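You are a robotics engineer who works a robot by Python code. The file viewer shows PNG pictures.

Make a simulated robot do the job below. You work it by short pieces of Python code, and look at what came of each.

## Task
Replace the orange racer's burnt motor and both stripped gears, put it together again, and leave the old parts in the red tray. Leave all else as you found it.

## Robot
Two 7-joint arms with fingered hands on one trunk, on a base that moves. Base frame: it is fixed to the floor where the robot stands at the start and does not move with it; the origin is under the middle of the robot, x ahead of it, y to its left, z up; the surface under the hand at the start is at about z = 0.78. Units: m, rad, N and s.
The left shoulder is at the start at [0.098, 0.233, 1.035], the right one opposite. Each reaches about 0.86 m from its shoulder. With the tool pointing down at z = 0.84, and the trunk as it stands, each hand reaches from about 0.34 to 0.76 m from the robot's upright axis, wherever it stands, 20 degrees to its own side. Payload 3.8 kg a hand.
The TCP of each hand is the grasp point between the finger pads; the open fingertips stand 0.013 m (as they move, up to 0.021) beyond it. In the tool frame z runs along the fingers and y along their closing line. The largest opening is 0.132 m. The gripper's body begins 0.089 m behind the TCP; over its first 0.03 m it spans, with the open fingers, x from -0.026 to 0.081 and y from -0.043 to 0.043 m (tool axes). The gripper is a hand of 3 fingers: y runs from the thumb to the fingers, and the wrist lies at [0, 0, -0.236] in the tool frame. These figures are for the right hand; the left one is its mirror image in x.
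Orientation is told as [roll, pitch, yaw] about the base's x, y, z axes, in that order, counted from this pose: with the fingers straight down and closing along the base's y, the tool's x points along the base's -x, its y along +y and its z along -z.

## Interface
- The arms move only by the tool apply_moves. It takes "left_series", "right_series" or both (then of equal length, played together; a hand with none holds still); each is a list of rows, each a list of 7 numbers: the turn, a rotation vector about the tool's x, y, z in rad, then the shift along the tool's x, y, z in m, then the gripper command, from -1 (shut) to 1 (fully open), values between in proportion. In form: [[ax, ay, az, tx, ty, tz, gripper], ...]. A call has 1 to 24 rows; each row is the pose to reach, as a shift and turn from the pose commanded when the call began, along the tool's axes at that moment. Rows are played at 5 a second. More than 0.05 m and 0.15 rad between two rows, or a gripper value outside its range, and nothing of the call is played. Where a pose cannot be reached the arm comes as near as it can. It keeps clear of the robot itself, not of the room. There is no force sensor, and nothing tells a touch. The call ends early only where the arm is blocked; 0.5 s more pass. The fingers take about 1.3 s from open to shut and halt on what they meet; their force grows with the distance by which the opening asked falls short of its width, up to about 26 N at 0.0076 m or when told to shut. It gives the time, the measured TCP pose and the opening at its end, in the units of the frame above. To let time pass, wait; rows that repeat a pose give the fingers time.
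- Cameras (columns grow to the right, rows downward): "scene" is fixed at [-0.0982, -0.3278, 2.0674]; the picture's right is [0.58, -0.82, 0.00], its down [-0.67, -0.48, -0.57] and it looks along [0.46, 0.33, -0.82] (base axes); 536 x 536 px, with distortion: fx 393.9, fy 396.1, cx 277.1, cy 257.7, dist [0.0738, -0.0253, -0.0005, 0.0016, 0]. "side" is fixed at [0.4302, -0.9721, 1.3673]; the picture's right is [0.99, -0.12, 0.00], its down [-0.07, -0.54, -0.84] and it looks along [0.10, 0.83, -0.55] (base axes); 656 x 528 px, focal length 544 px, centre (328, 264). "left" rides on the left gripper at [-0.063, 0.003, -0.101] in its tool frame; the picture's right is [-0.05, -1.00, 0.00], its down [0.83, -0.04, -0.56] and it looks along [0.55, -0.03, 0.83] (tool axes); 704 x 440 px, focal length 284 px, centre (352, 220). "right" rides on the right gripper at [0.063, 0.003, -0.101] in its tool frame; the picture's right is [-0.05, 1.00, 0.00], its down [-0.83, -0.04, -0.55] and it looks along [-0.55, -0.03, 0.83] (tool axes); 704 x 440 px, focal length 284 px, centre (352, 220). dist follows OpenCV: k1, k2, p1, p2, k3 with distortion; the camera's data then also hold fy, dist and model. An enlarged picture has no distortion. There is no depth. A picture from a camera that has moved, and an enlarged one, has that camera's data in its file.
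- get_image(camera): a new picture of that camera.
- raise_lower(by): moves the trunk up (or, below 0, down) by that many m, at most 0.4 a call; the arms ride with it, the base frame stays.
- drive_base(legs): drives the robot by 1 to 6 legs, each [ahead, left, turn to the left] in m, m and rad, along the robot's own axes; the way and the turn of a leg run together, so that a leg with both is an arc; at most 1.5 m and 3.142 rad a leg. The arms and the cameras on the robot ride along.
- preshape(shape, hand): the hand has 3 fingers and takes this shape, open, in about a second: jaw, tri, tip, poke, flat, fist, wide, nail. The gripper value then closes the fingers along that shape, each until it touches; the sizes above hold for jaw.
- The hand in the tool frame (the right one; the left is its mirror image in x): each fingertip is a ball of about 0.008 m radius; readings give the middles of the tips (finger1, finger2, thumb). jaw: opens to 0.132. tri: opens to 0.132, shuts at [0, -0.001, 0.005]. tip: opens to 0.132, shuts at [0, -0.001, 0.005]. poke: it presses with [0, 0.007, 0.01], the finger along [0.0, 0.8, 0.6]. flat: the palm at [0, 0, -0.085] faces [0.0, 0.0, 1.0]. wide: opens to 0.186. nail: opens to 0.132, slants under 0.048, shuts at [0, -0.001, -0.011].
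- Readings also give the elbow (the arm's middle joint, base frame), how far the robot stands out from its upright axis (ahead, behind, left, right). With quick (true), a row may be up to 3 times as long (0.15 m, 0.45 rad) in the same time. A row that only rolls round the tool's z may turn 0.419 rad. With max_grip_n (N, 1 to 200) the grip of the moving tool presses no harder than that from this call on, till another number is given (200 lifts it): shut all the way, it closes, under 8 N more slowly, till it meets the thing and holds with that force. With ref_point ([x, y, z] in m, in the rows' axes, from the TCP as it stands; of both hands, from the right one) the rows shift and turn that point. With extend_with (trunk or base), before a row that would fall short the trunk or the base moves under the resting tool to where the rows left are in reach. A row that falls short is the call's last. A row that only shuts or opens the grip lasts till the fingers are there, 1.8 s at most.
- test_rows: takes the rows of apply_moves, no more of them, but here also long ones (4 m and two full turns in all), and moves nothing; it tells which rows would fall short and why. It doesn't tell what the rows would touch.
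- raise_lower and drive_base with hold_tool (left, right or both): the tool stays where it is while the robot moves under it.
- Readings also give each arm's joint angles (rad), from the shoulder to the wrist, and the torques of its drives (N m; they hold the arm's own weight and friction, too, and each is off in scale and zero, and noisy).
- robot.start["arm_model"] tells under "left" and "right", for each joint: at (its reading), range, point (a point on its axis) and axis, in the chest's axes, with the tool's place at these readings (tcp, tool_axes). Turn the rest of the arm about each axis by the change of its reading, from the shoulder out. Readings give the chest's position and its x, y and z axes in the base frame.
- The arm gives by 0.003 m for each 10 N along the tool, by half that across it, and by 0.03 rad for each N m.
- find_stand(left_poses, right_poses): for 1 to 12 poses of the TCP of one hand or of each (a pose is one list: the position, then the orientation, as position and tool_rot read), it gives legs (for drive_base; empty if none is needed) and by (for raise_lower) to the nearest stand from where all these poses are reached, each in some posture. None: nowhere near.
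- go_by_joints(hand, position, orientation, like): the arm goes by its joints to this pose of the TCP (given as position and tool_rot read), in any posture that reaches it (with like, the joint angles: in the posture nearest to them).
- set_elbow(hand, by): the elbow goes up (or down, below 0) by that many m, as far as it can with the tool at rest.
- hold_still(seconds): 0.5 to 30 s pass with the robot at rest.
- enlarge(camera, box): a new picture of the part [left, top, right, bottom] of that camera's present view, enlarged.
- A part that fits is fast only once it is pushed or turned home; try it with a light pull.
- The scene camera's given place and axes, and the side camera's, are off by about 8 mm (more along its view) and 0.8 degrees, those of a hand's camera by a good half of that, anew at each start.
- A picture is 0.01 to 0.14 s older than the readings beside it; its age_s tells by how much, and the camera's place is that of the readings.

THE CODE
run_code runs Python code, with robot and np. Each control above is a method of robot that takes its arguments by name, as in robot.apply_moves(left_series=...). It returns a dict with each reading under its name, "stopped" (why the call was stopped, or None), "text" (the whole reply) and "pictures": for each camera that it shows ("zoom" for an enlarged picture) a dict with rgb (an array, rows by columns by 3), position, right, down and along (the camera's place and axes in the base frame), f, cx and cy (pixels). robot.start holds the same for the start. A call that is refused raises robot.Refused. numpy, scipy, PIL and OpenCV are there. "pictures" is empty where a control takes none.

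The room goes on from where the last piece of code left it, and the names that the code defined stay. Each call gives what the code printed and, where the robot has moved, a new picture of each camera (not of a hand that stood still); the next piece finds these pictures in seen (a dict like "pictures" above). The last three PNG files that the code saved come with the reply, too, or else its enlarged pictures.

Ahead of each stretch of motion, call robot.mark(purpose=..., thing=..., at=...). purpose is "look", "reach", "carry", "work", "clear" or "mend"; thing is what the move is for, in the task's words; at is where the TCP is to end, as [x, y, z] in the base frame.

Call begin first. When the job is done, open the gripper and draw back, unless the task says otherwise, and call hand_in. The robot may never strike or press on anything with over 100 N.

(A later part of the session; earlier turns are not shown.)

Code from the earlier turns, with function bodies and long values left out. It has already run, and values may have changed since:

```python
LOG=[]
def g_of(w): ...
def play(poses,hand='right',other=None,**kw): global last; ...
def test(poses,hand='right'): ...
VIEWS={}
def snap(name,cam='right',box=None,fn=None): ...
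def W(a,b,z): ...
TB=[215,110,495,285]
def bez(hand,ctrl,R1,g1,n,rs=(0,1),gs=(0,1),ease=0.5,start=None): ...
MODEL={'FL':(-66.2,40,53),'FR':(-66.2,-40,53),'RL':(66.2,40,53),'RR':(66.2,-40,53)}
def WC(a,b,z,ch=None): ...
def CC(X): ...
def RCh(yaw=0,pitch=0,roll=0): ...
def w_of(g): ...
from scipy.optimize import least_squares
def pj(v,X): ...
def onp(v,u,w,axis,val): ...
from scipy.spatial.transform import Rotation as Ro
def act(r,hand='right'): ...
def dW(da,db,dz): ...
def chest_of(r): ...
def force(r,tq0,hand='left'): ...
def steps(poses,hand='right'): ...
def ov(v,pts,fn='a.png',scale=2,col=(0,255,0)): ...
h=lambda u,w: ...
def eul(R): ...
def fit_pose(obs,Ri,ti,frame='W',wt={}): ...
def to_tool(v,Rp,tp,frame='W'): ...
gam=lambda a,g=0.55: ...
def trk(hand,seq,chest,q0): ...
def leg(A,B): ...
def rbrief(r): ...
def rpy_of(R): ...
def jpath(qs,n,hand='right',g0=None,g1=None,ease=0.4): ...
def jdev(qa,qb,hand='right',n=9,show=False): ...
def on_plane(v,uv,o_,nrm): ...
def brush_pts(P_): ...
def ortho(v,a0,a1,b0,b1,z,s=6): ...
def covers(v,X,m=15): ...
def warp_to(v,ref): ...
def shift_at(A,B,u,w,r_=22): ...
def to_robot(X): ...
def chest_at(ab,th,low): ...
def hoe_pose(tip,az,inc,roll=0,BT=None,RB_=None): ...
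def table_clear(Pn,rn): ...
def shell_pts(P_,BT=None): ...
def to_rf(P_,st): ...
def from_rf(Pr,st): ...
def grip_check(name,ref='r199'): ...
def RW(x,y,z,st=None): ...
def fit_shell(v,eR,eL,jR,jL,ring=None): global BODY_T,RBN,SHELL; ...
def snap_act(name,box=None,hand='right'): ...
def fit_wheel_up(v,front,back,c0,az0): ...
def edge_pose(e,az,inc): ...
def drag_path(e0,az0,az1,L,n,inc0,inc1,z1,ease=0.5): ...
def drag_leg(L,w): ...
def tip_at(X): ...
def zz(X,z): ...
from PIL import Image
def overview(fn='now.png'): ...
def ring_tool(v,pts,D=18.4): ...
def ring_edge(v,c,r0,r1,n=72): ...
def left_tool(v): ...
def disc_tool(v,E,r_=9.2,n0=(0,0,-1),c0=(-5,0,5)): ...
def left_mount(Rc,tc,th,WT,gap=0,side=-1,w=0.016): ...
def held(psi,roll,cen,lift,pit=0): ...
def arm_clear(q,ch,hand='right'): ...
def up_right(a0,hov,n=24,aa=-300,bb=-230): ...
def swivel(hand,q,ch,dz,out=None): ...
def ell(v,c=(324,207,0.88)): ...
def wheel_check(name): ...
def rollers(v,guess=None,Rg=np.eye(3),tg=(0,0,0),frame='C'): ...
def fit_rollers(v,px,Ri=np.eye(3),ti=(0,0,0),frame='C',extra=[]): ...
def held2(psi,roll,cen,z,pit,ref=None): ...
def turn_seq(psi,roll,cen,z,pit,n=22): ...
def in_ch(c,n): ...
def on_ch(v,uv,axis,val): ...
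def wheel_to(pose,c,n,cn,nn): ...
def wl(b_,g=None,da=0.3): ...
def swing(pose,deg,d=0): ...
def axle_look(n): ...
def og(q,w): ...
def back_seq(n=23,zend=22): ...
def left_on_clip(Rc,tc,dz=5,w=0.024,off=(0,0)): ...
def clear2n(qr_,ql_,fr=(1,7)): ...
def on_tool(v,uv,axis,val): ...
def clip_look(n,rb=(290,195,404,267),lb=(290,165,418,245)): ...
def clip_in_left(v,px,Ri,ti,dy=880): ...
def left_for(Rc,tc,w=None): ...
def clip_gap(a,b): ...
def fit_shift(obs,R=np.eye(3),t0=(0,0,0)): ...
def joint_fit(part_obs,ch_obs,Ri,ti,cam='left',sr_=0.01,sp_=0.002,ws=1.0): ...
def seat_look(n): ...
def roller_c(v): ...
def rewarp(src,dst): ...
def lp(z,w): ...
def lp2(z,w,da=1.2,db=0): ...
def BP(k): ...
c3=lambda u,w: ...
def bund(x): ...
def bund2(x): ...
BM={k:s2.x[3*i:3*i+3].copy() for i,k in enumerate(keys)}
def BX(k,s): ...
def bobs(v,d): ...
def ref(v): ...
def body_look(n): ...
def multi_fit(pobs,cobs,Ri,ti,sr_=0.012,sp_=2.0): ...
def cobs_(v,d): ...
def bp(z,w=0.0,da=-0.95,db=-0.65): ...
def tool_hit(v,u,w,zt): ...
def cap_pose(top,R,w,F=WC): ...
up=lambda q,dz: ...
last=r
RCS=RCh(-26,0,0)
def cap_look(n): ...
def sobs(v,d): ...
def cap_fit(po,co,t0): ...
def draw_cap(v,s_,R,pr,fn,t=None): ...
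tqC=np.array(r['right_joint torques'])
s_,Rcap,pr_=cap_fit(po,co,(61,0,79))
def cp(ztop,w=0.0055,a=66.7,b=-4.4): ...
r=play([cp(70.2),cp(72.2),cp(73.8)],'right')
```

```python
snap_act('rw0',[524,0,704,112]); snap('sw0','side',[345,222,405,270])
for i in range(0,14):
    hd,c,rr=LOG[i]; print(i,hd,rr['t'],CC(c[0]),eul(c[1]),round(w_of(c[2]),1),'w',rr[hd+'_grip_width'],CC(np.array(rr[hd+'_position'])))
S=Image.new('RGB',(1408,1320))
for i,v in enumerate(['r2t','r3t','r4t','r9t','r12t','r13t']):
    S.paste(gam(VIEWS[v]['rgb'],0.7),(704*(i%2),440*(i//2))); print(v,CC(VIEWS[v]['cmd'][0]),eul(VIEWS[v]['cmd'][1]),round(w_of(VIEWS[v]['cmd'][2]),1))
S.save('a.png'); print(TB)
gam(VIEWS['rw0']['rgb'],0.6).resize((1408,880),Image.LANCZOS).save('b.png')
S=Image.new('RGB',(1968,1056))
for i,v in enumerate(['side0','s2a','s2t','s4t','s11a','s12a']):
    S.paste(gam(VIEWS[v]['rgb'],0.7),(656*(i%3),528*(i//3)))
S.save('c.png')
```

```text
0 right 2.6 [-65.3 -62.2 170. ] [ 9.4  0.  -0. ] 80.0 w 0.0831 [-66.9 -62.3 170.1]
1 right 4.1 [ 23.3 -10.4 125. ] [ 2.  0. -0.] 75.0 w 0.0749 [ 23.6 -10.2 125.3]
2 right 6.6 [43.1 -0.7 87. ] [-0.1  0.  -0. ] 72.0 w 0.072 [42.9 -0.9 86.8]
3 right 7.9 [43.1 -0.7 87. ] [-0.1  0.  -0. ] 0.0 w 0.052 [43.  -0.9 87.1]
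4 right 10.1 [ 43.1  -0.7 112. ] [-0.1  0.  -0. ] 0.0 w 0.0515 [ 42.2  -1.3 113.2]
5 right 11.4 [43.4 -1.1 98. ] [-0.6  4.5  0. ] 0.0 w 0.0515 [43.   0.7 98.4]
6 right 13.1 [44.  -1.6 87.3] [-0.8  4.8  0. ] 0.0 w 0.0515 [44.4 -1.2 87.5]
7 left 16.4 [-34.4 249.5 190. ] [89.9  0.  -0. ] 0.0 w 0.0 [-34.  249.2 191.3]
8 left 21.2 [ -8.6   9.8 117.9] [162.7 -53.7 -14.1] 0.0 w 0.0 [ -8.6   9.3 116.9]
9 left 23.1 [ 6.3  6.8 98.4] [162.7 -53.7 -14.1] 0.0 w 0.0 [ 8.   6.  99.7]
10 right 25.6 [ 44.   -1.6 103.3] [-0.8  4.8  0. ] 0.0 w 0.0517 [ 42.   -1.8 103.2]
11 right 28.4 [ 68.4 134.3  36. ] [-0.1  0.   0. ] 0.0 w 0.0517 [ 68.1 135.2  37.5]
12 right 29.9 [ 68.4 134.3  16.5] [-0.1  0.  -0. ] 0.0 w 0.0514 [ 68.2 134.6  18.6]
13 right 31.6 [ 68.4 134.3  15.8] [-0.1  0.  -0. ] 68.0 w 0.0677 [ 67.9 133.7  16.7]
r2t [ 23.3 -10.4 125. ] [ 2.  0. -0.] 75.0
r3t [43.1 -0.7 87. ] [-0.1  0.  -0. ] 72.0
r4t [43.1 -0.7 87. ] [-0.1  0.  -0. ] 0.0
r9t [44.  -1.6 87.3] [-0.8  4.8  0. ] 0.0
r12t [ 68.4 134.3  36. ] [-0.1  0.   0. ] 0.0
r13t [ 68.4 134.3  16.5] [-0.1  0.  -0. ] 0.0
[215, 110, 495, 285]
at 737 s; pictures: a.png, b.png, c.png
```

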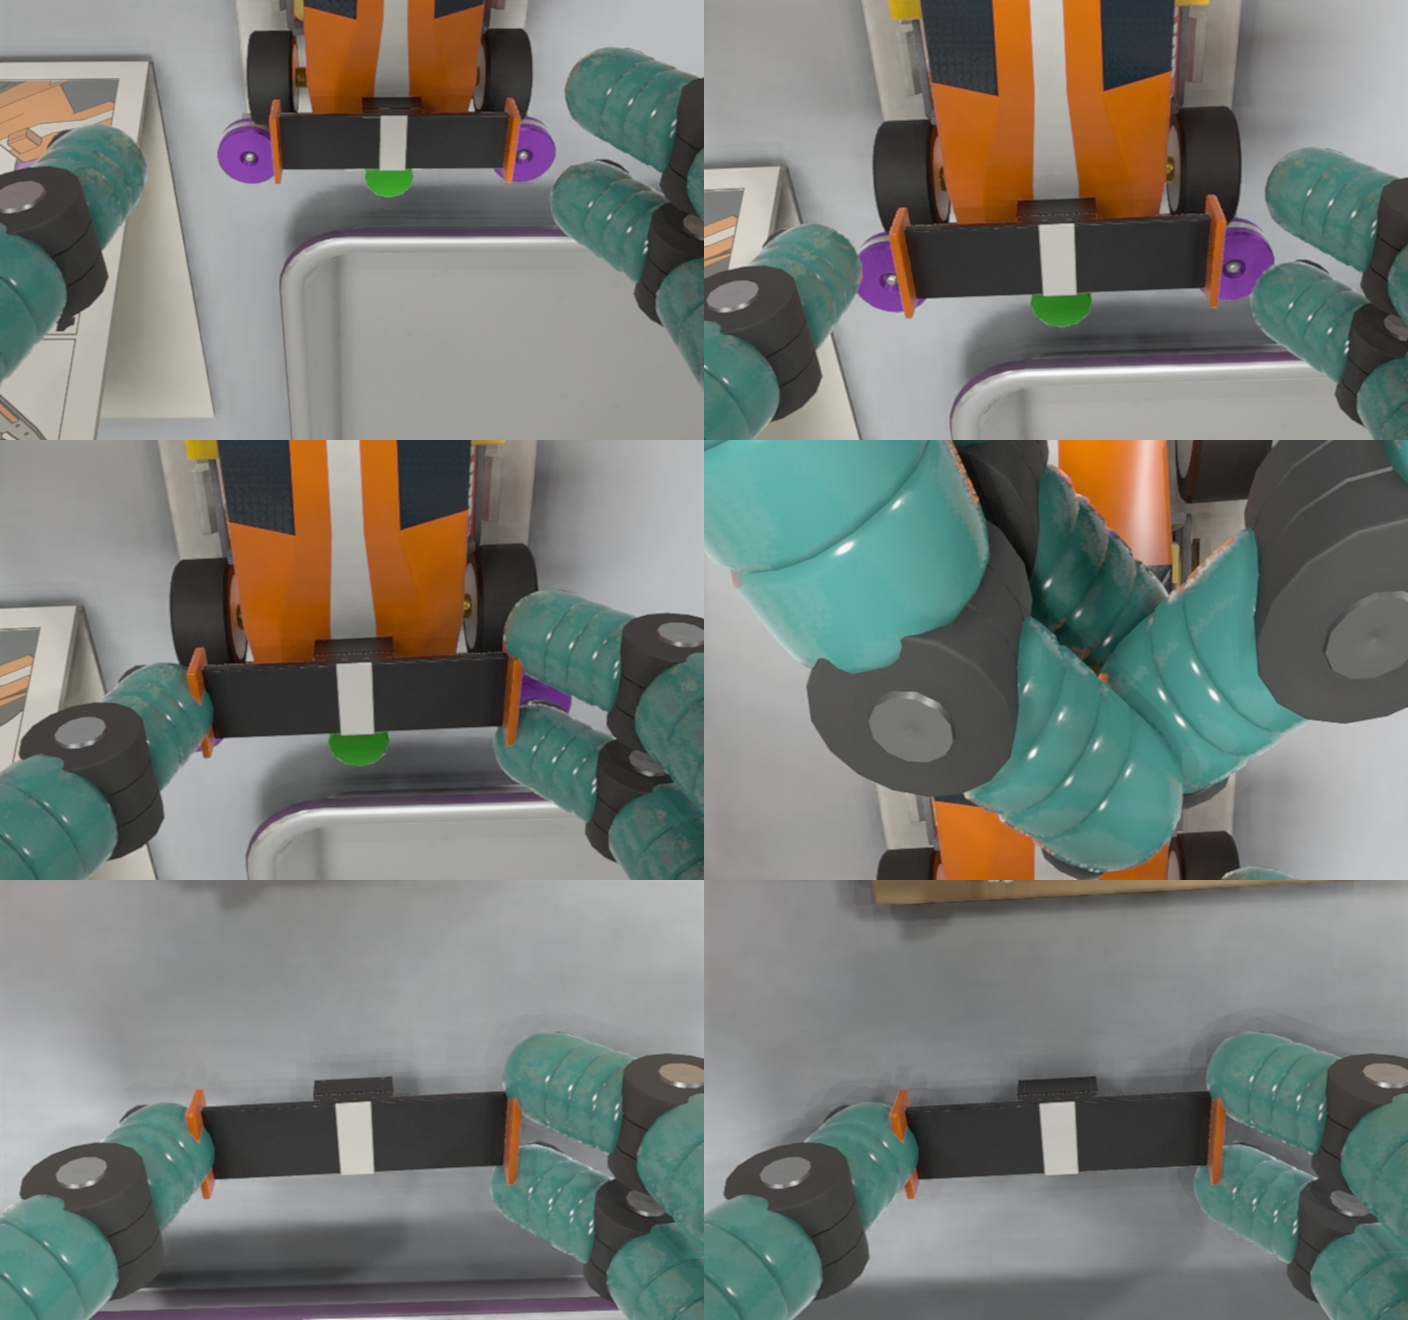

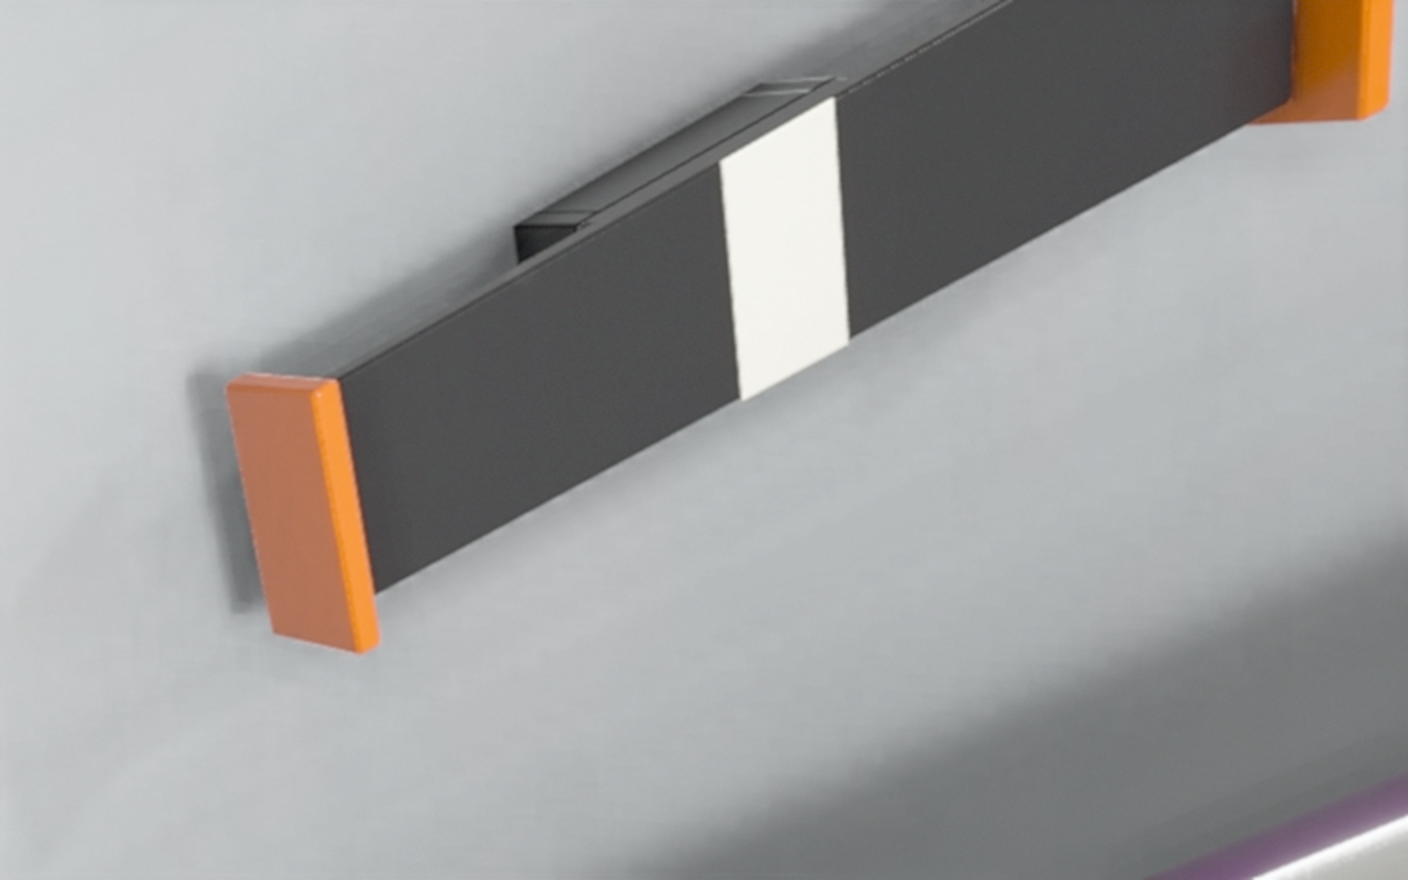

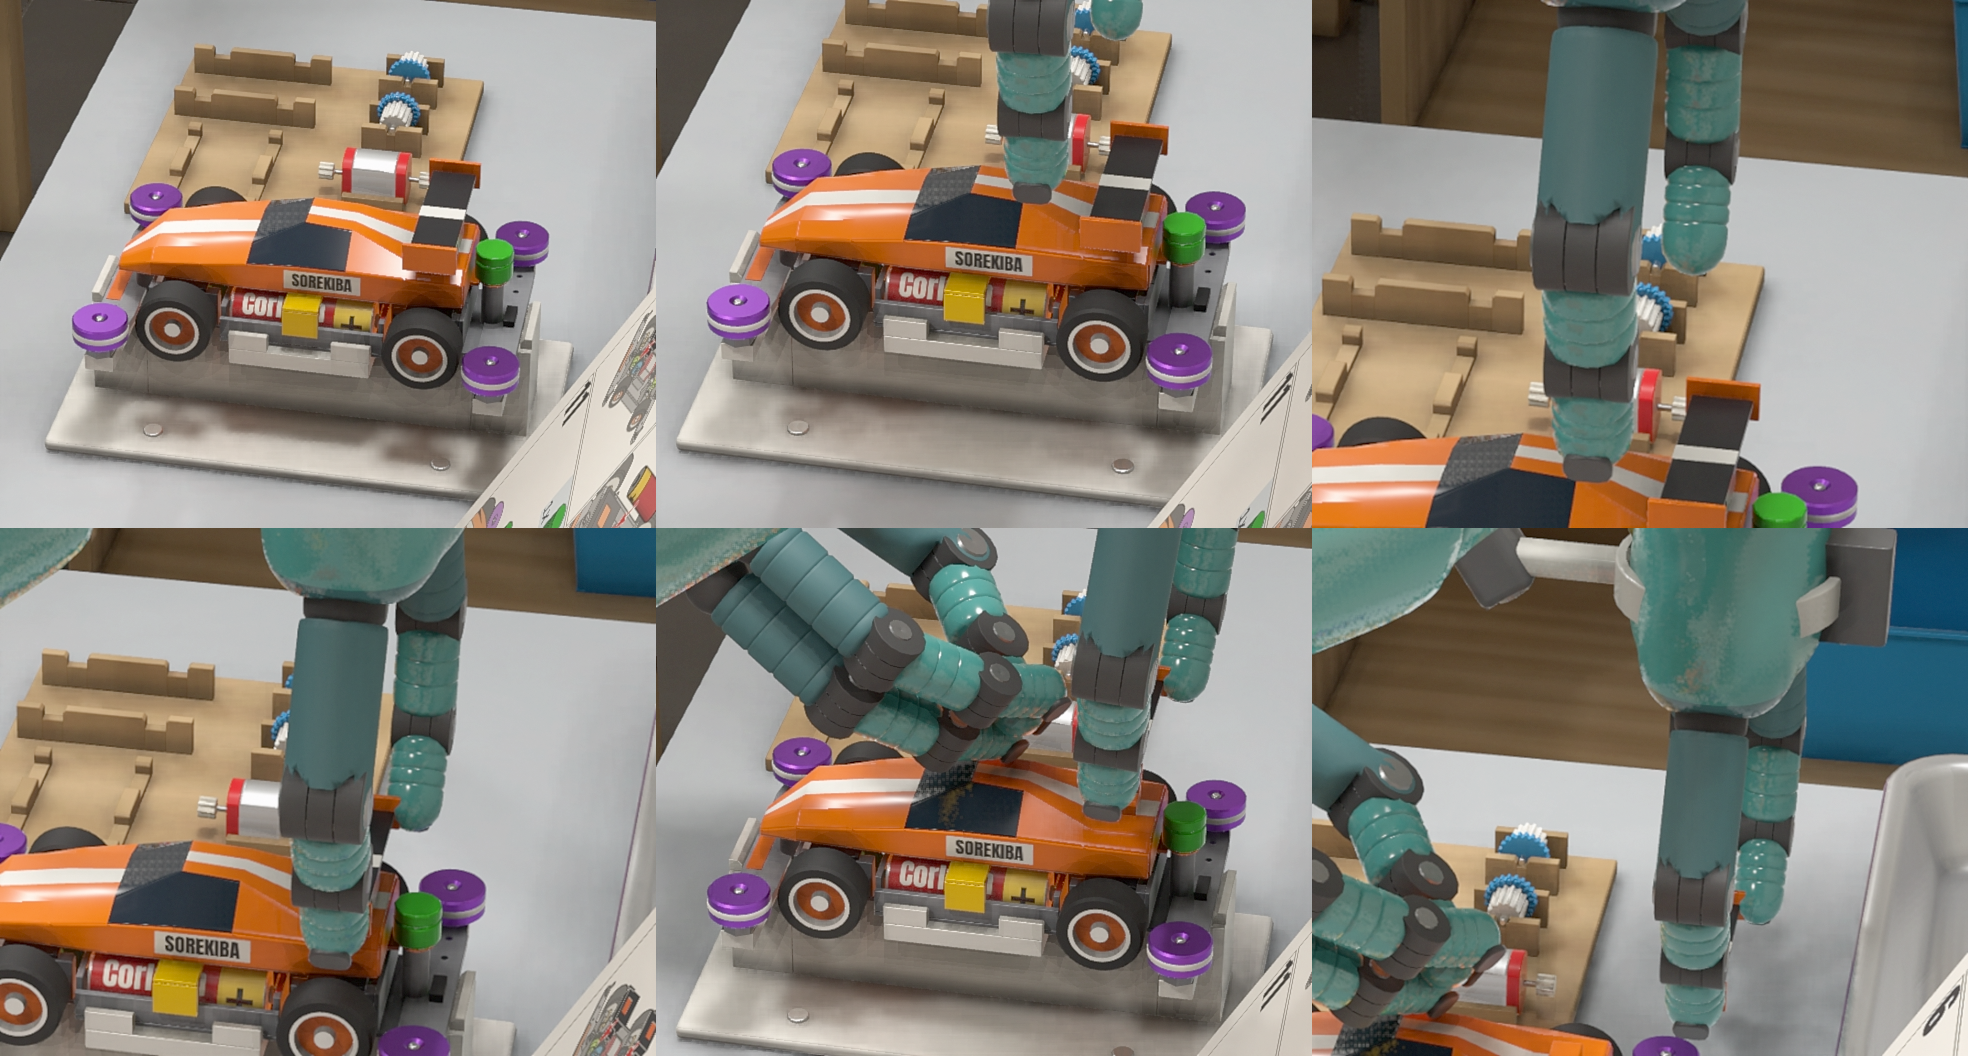

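```python
gam(VIEWS['r3t']['rgb'],0.6).resize((1408,880),Image.LANCZOS).save('a.png')
gam(VIEWS['r2t']['rgb'],0.6).resize((1408,880),Image.LANCZOS).save('b.png')
gam(VIEWS['s2a']['rgb'],0.6).crop((300,80,620,330)).resize((1280,1000),Image.LANCZOS).save('c.png')
```

```text
at 737 s; pictures: a.png, b.png, c.png
```

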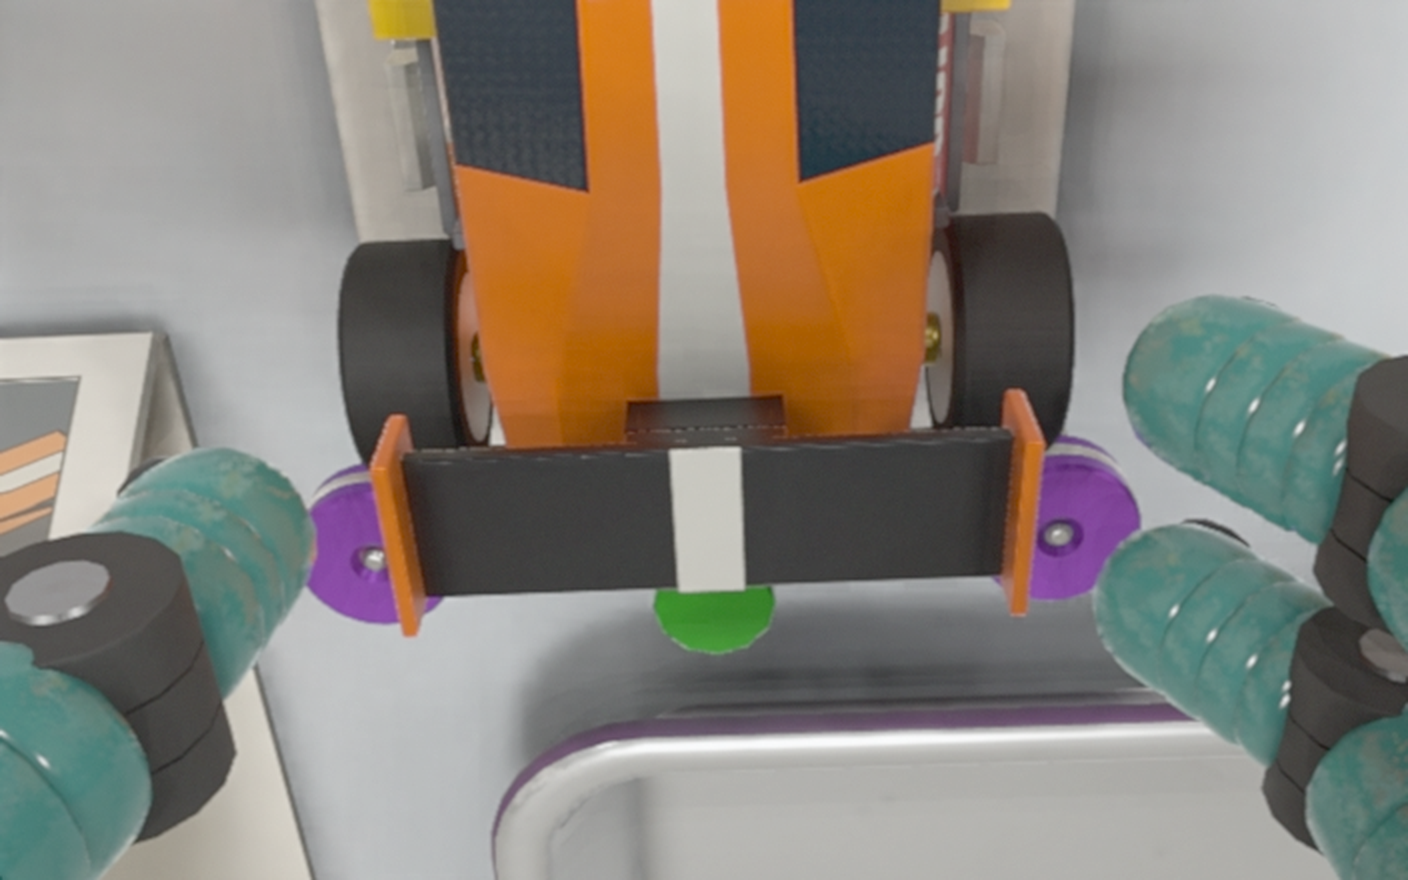

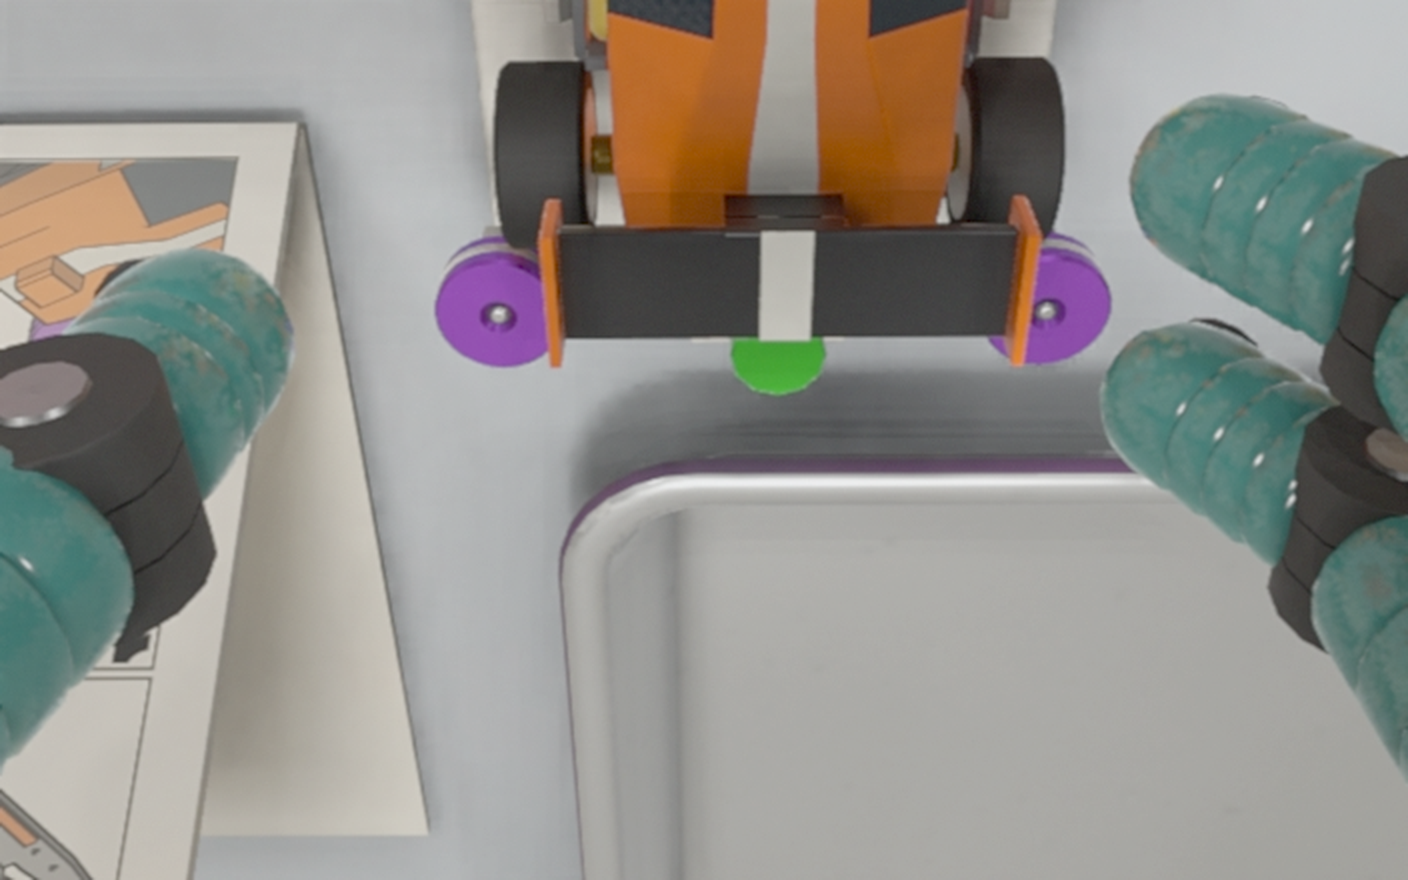

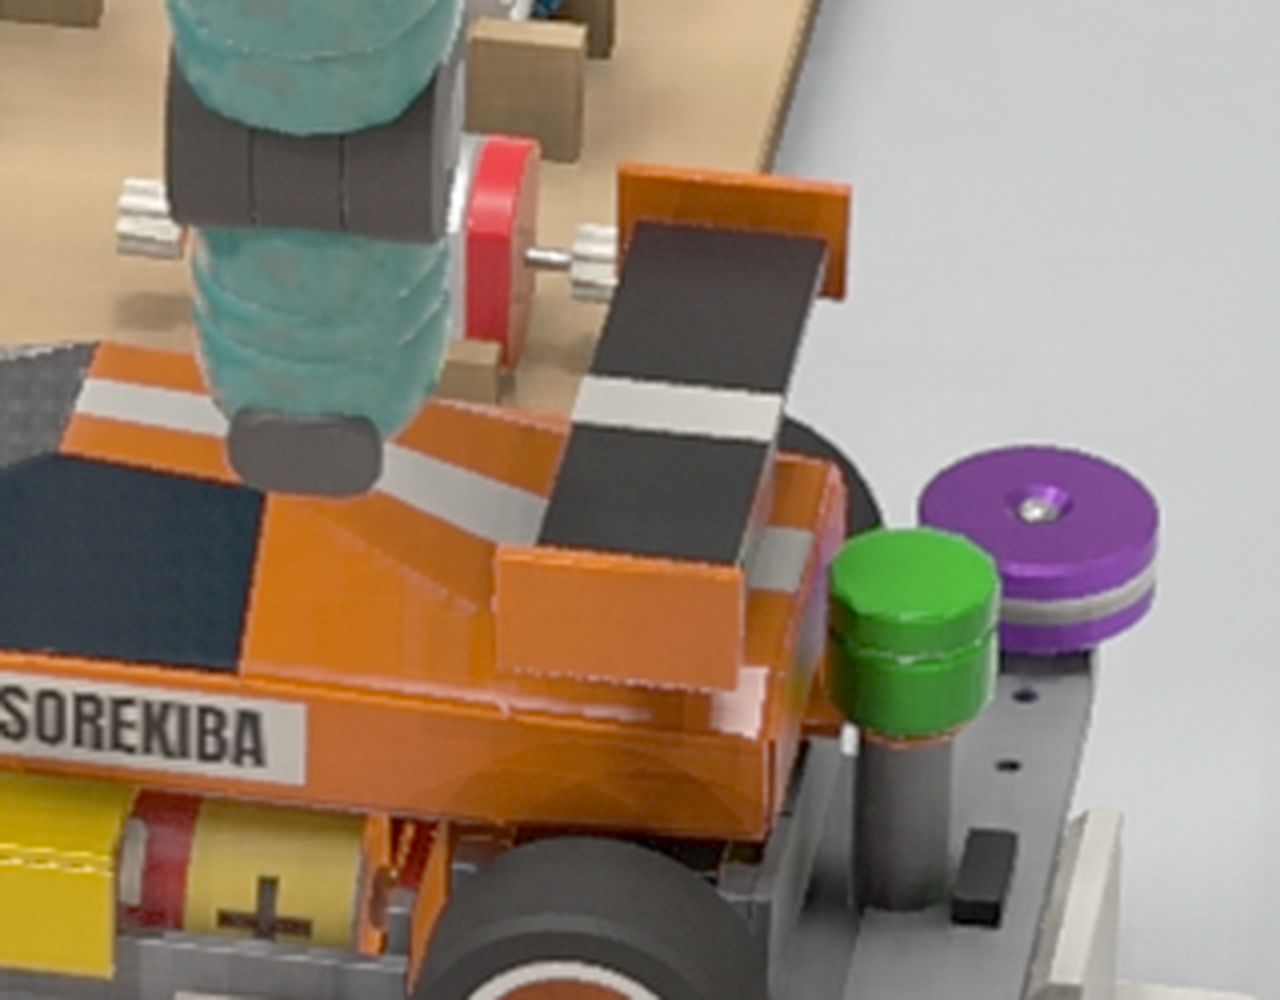

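```python
c4=lambda u,w:((u+0.5)/4-0.5+300,(w+0.5)/4-0.5+80)
WO={'sF':[('r3t',-1,669,451),('r3t',1,741,449),('r2t',-1,761,232),('r2t',1,815,232),('s2a',-1,571,421),('s2a',1,585,374)],
'sR':[('r3t',-1,677,592),('r3t',1,745,590),('r2t',-1,759,339),('r2t',1,811,339),('s2a',-1,773,441),('s2a',1,783,395)],
'pF':[('r3t',-1,371,466),('r3t',1,1045,440),('r2t',-1,538,239),('r2t',1,1041,236),('s2a',-1,497,553),('s2a',1,620,162)],
'pR':[('r3t',-1,403,635),('r3t',1,1026,613),('r2t',-1,551,366),('r2t',1,1023,364),('s2a',-1,741,574),('s2a',1,850,184)],
'pFb':[('r3t',-1,388,416),('r3t',1,1022,390),('r2t',-1,546,200),('r2t',1,1026,197),('s2a',-1,499,669)],
'bR':[('r3t',-1,427,596),('r3t',1,1003,575),('r2t',-1,565,337),('r2t',1,1008,335),('s2a',1,825,238)],
'kF':[('r3t',-1,628,403),('r3t',1,782,396),('r2t',-1,725,195),('r2t',1,843,195)]}
BS=lambda k,s:BM[k]*[1,s,1]
WCO=[('r3t',BS('roofR',-1),588,192),('r3t',BS('roofR',1),800,183),('r3t',BS('winR',-1),455,165),('r3t',BS('winR',1),934,143),('r3t',MODEL['RR'],374,559),('r3t',MODEL['RL'],1059,534),
('r2t',BS('roofR',-1),713,39),('r2t',BS('roofR',1),869,38),('r2t',BS('winR',-1),608,14),('r2t',BS('winR',1),967,10),('r2t',MODEL['RR'],498,315),('r2t',MODEL['RL'],1046,311),
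('s2a',BS('roofR',-1),264,492),('s2a',BS('winR',-1),241,674),('s2a',BS('roofF',-1),61,452),('s2a',MODEL['RL'],1036,509),('s2a',BS('rearT',-1),765,740),('s2a',BS('rearB',-1),765,838)]
wk=list(WO); wv=['r3t','r2t','s2a']; wi={'sF':(36,3,84),'sR':(50,3,84),'pF':(35,28,88),'pR':(52,28,88),'pFb':(35,28,79),'bR':(50,27,84),'kF':(37,7,71.5)}
def wb(x):
    n=3*len(wk); out=[]
    def pr(v,X):
        i=n+6*wv.index(v); X=Ro.from_rotvec(x[i:i+3]).as_matrix()@(np.array(X,float)-[43,0,75])+[43,0,75]+x[i+3:i+6]; return pj(v,WC(*X))[0]
    px=lambda v,u,w:c4(u,w) if v=='s2a' else h(u,w)
    for j,k in enumerate(wk):
        for v,s,u,w in WO[k]: out+=list(pr(v,x[3*j:3*j+3]*[1,s,1])-px(v,u,w))
    for v,X,u,w in WCO: out+=list(pr(v,X)-px(v,u,w))
    for i in range(3): out+=list(x[n+6*i:n+6*i+3]/0.015)+list(x[n+6*i+3:n+6*i+6]/2)
    out+=[(x[3*wk.index('kF')+2]-71.6)*1.0]
    return np.array(out)
sw=least_squares(wb,np.r_[np.concatenate([wi[k] for k in wk]),np.zeros(18)].astype(float),x_scale=[1]*21+([.01]*3+[1]*3)*3)
WM={k:sw.x[3*j:3*j+3].copy() for j,k in enumerate(wk)}
for k in wk: print(k,np.round(WM[k],1))
print(sw.fun.std(),np.round(sw.fun).astype(int).tolist()); print(np.round(sw.x[21:].reshape(3,6),3))
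WP=np.array([43.2,0,87.])
def wobs(v,d): return [(v,WM[k]*[1,s,1]-WP,*h(u,w)) for (k,s),(u,w) in d.items()]
o=wobs('r3t',{(k,s):(u,w) for k in wk for v,s,u,w in WO[k] if v=='r3t'})
Rw0,tw0=fit_pose(o,np.eye(3),WP,'C'); WIN0=to_tool('r3t',Rw0,tw0,'C'); print(np.round(WIN0[1],2))
o=wobs('rw0',{('sF',-1):(720,162),('sF',1):(834,96),('sR',1):(849,341),('sR',-1):(742,401),('pF',-1):(313,392),('pR',-1):(358,654),('pFb',-1):(226,385),('bR',-1):(378,593),('bR',1):(1289,104),('pR',1):(1390,105),('kF',-1):(514,226)})
Rw1,tw1=fit_pose(o,np.eye(3),(68,135,15.4),'W')
```

```text
sF [35.5  3.2 83.6]
sR [50.5  3.2 83.7]
pF [33.9 28.5 87.2]
pR [51.6 28.4 87.5]
pFb [34.3 28.6 77.5]
bR [50.2 26.9 83.3]
kF [36.9  7.3 71.8]
0.4079705908972739 [0, 0, 0, 0, 0, 0, 0, 0, 0, 0, 0, 0, 0, 0, 0, -1, 0, 1, 0, 1, 0, 0, 0, 0, -1, 1, 0, 1, 1, -1, 0, -1, 0, 0, -1, 0, 0, 0, 0, 0, 0, 0, 0, 0, 0, 1, -1, 0, 1, 0, 1, 0, 0, 0, 0, 0, 0, 0, -1, 0, 0, 0, 0, 0, -1, 0, 0, 0, 0, 0, 0, 0, 0, 0, 0, 0, -1, 0, 0, -1, 1, 0, 0, 0, 0, 0, 0, 0, 0, 0, 1, 0, 0, 0, 0, 0, 0, 0, 0, 0, 1, -1, 0, -1, 0, 0, 0, 0, 0, 0, 0, 0, 0, 0, 0, 0, 0, 0, 0, 0, 0, 0, 0, 0, 0, 0, 0, 0, 0, 0, 0]
[[-0.003  0.002 -0.005 -0.284 -0.59   0.207]
 [-0.001  0.006 -0.004 -0.211 -0.847  0.215]
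 [-0.002  0.003 -0.001  0.08  -0.723  0.01 ]]
t [42.94 -0.55 87.16] zyx [-0.3 -0.3 -0.1] res [ 0. -0.  0. -1.  0. -0.  0. -1. -1.  1. -1.  0.  0.  0. -0.  0.  1.  0.  0.  0. -1.  0. -0. -0.  0.  0.  0.  0.]
[0.17 0.49 0.44]
t [ 69.46 147.49  12.15] zyx [ 3.4 -1.2  0.1] res [  0.   1.   0.   1.   2.  -0.   1.  -0.   2.  -2.   5.  -5.   1.   1. -14.   6.   0.  -2.  -2.  -1.   4.   2.]
at 737 s; pictures: none, as the robot has not moved
```

```python
o=wobs('rw0',{('sF',-1):(720,162),('sF',1):(834,96),('sR',1):(849,341),('sR',-1):(742,401),('pF',-1):(313,392),('pR',-1):(358,654),('pFb',-1):(226,385),('pR',1):(1390,105),('kF',-1):(514,226)})
o2=wobs('sb4',{('sF',-1):(1214,372),('sF',1):(1218,351),('pF',-1):(1195,435),('pF',1):(1219,252),('pFb',-1):(1195,488)})
Rw1,tw1=fit_pose(o,np.eye(3),(68,135,15.4),'W')
Rw1,tw1=fit_pose(o+o2,np.eye(3),(68,135,15.4),'W')
print(onp('rw0',*h(786,250),2,12.1),onp('sb4',*h(1262,365),2,12.1))
(u,w),_=pj('lpk',W(68,140,10)); snap('lw0','left',[u-58,w-36,u+58,w+36])
pts=[W(*(tw1+Rw1@(WM[k]*[1,s,1]-WP))) for k in wk for s in(-1,1)]
ov('lw0',pts,'a.png'); ov('sb4',pts,'b.png'); ov('rw0',pts,'c.png')
```

```text
t [ 68.55 145.66  14.71] zyx [ 3.3  0.4 -0.1] res [ 0.  0.  1. -0.  1.  1. -2.  1. -0. -0.  1. -1. -2.  1. -1. -1.  2. -0.]
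t [ 68.86 145.95  14.39] zyx [3.4 1.2 0. ] res [ 1.  1.  3.  1.  1.  1. -1.  1.  1.  1.  2. -0. -1.  2. -1.  0.  3. -0. -4.  2. -4.  3. -4.  3. -4.  2. -5.  4.]
[ 67.8 145.1  12.1] [ 69.5 146.   12.1]
at 737 s; pictures: a.png, b.png, c.png
```

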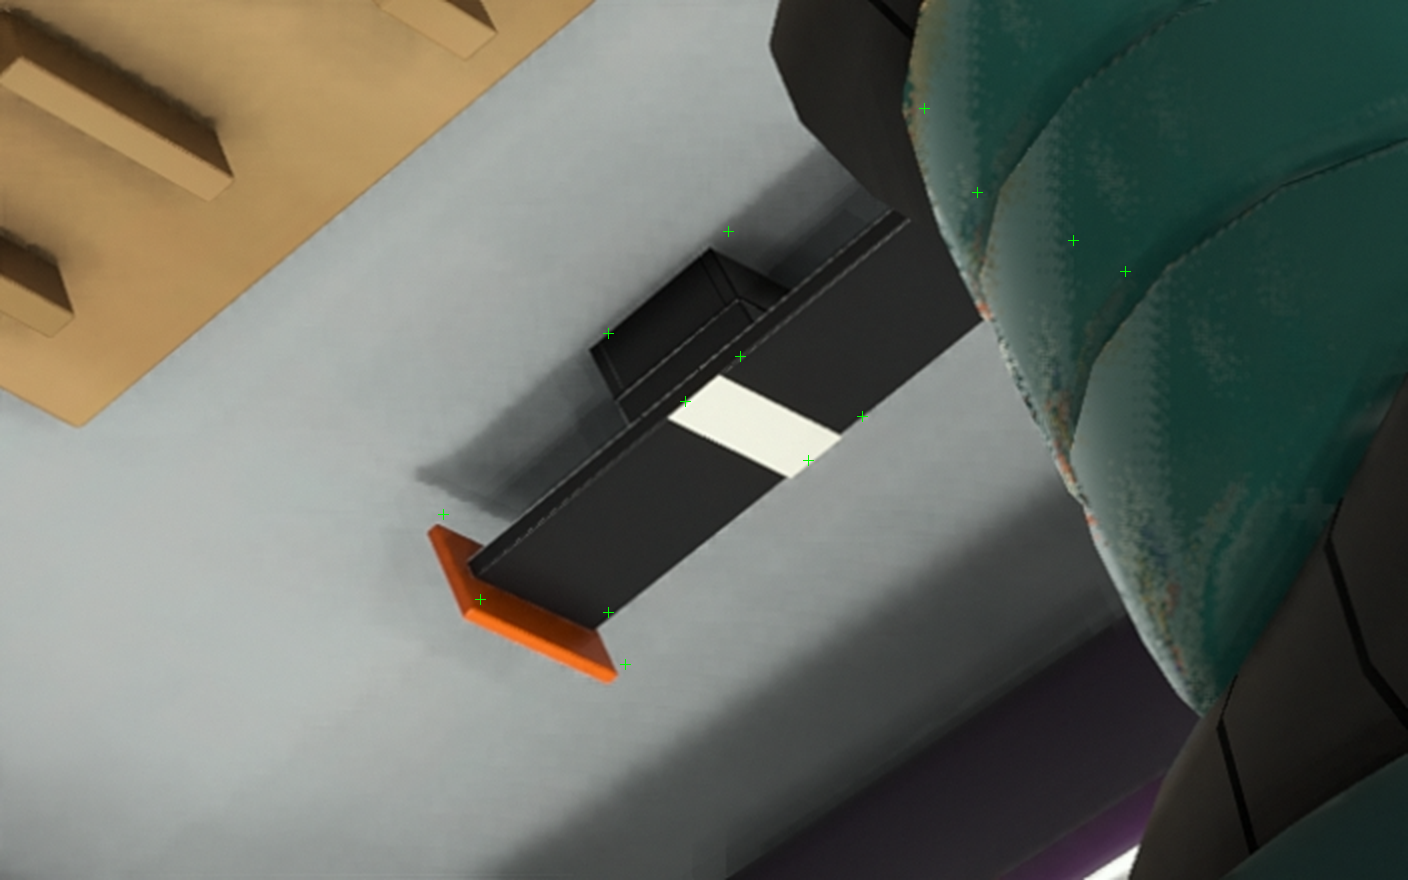

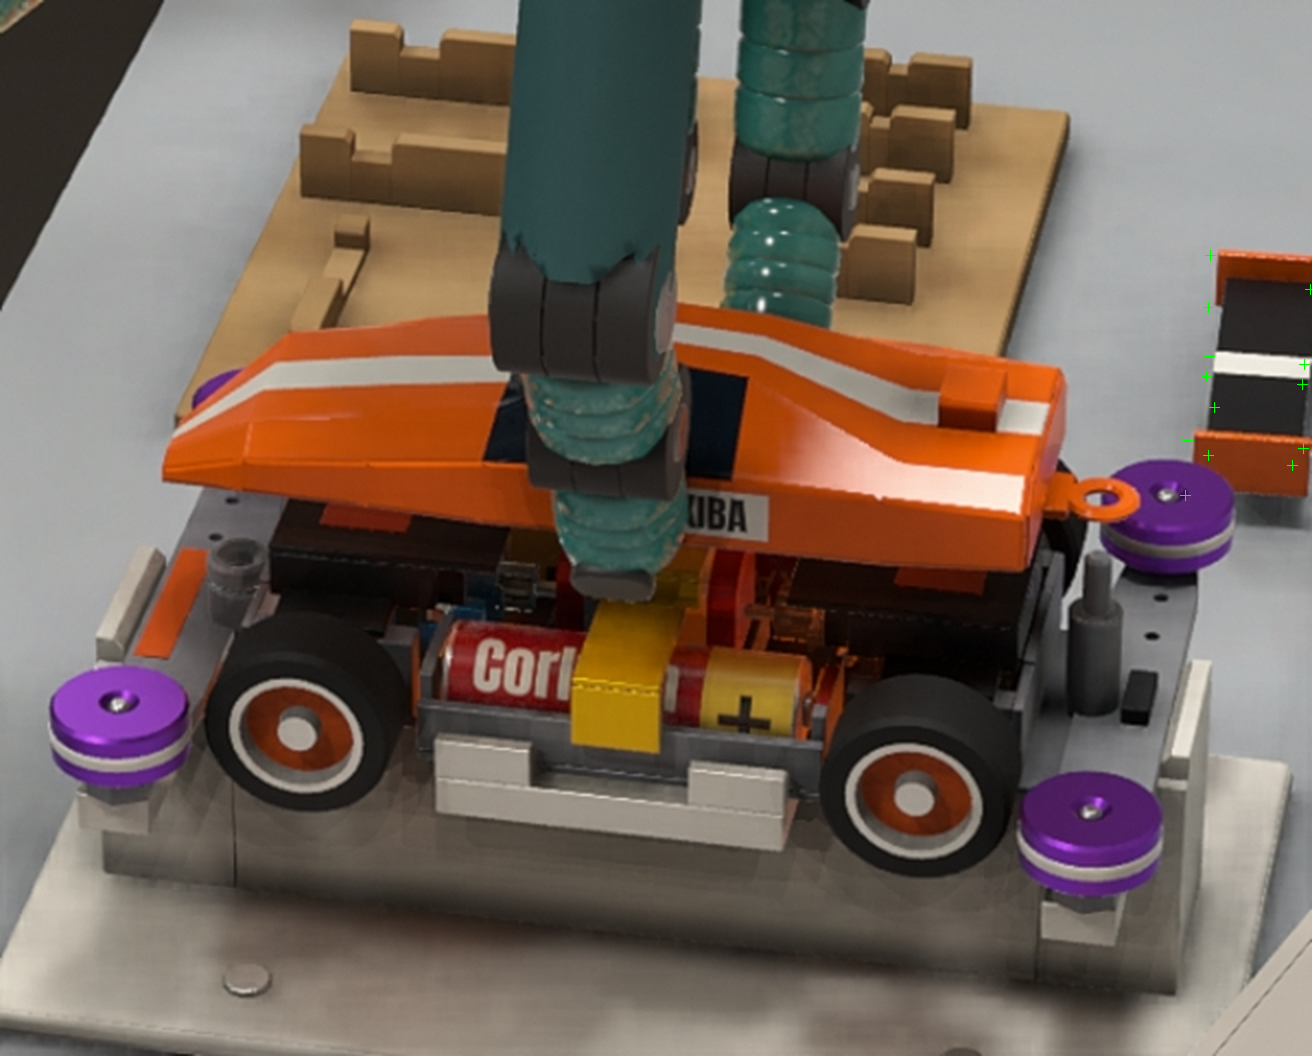

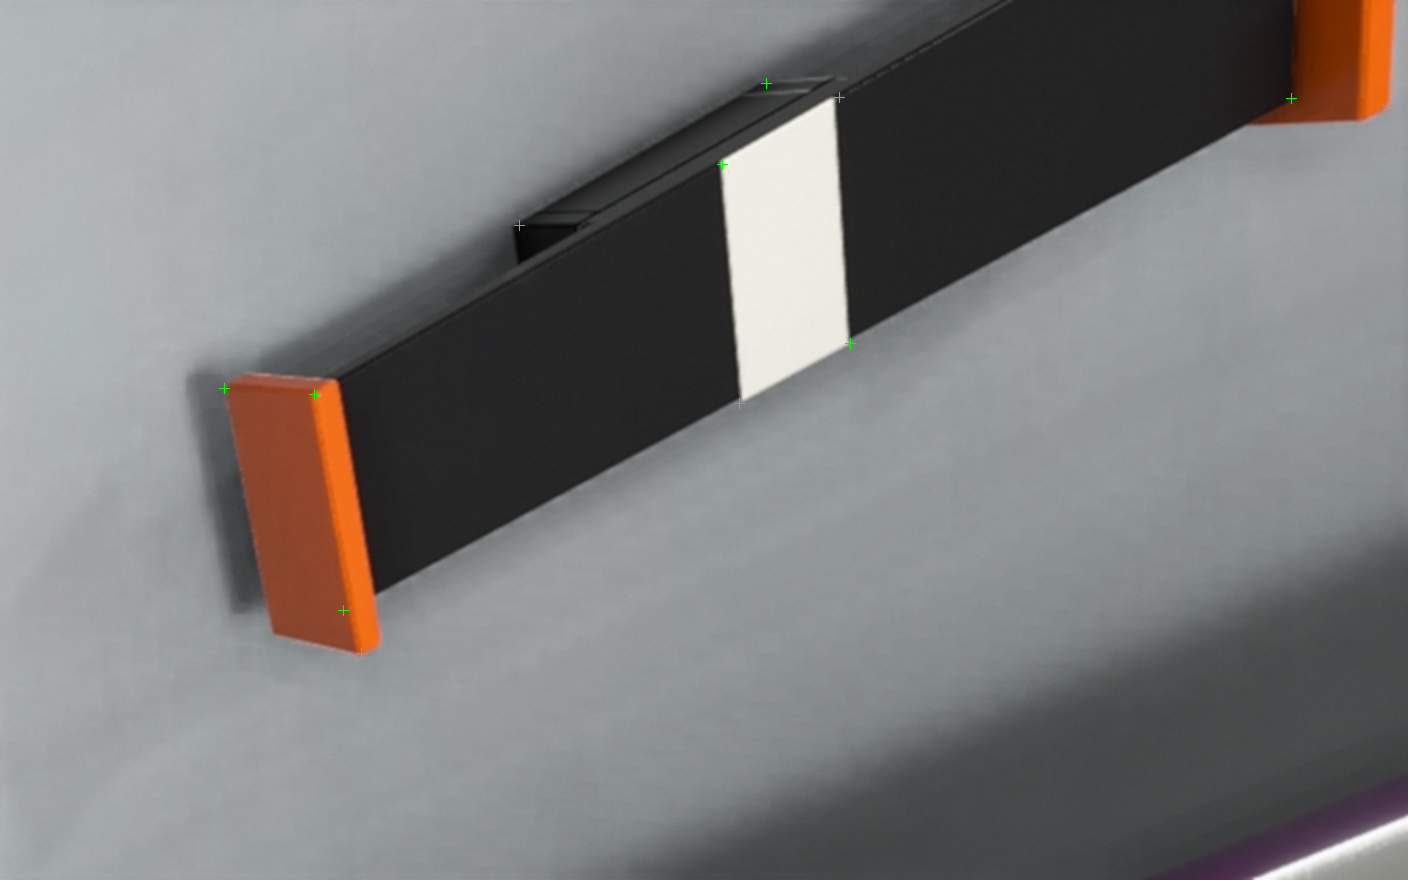

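```python
RWG=RCh(3.4,0,0)
WG=(W(68.6,145.7,15.6),RWG,g_of(0.072))
rel=[cp(72.0),cp(70.8),cp(70.8,0.016,67.2,-3.9),cp(71.6,0.017,68.4,-2.9)]
seq=[cp(76,0.017,68.8,-2.7),cp(84,0.018,68.8,-2.7)]
seq+=bez('right',[WC(69,-2,120),WC(69,70,125),WG[0]+dW(0,0,100),WG[0]+dW(0,0,26)],RWG,g_of(0.072),16,rs=(0.15,0.7),gs=(0.15,0.65),start=seq[-1],ease=0.6)
print(steps(rel+seq),len(seq)); print([tuple(np.round(CC(p[0])).tolist())+(round(w_of(p[2])),) for p in seq])
print(trk('right',rel+seq+[WG],chest_of(last),last['right_joint angles']))
test(rel+seq+[(WG[0]+dW(0,0,10),RWG,WG[2]),WG])
```

```text
(np.float64(0.01623948859190761), np.float64(0.058309863646174305)) 18
[(69.0, -3.0, 79.0, 17), (69.0, -3.0, 87.0, 18), (69.0, -2.0, 93.0, 18), (69.0, 3.0, 100.0, 18), (69.0, 12.0, 107.0, 22), (69.0, 24.0, 111.0, 29), (69.0, 38.0, 114.0, 36), (69.0, 53.0, 115.0, 42), (69.0, 69.0, 114.0, 49), (69.0, 85.0, 111.0, 56), (69.0, 101.0, 106.0, 63), (69.0, 115.0, 99.0, 69), (69.0, 127.0, 90.0, 72), (69.0, 135.0, 79.0, 72), (69.0, 141.0, 67.0, 72), (69.0, 144.0, 57.0, 72), (69.0, 145.0, 48.0, 72), (69.0, 145.0, 42.0, 72)]
(array([ 2.029,  0.537, -1.256,  0.957,  1.524, -1.589, -0.467]), 0.25, 0.0, array([-385., -212.,  256.]), array([ -76., -116.,  248.]), array([ 69., 146., 252.]))
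every row is in reach
right fingertips at the last pose, as now bent (base frame): [[0.631, -0.017, 0.79], [0.653, -0.027, 0.791], [0.637, -0.043, 0.791]]
at 737 s; pictures: scene, side
```

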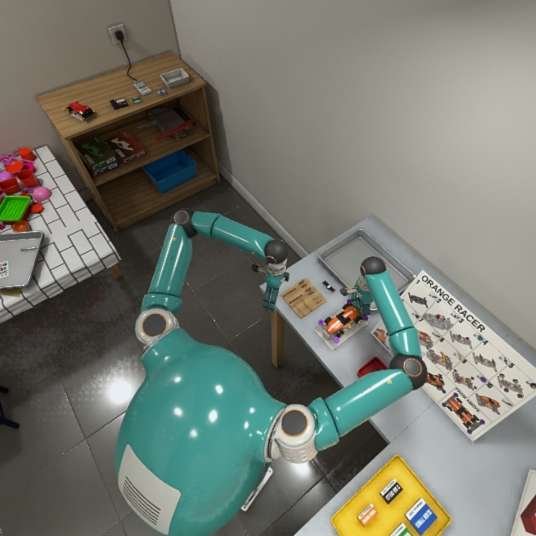

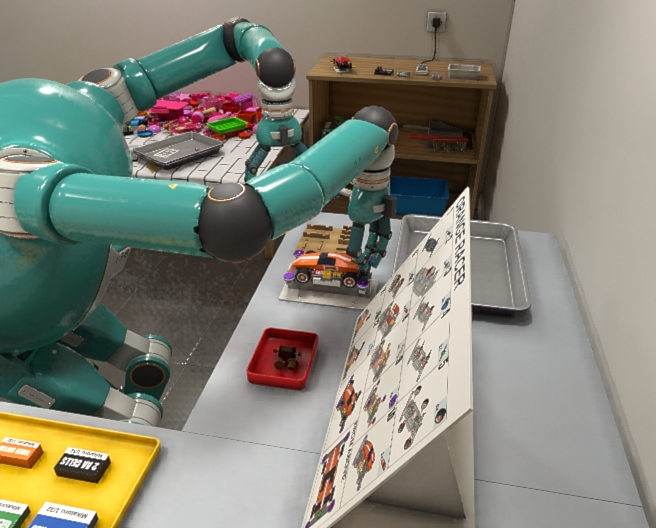

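```python
robot.mark(purpose='clear',thing='green cap',at=[float(x) for x in rel[-1][0]])
r=play(rel,'right')
cap_look('c12'); print(CC(np.array(r['right_position'])),np.round(np.array(r['right_fingertips'])*1000,1).tolist())
gam(VIEWS['sc12']['rgb'],0.7).save('b.png')
draw_cap('lc12',s_,np.eye(3),pr_,'c.png',t=(61.1,0,71.2))
```

```text
t 738.3 right pos [ 0.595 -0.174  0.854] err mm [-0.3 -0.3 -0.2] rot err mrad [1. 1. 6.] w 0.0151 stopped None
[68.2 -3.3 74.4] [[12.4, 16.3, 6.0], [-11.1, 12.4, 4.0], [-0.7, -16.7, 4.1]]
at 738 s; pictures: scene, right, side, a.png, b.png, c.png
```

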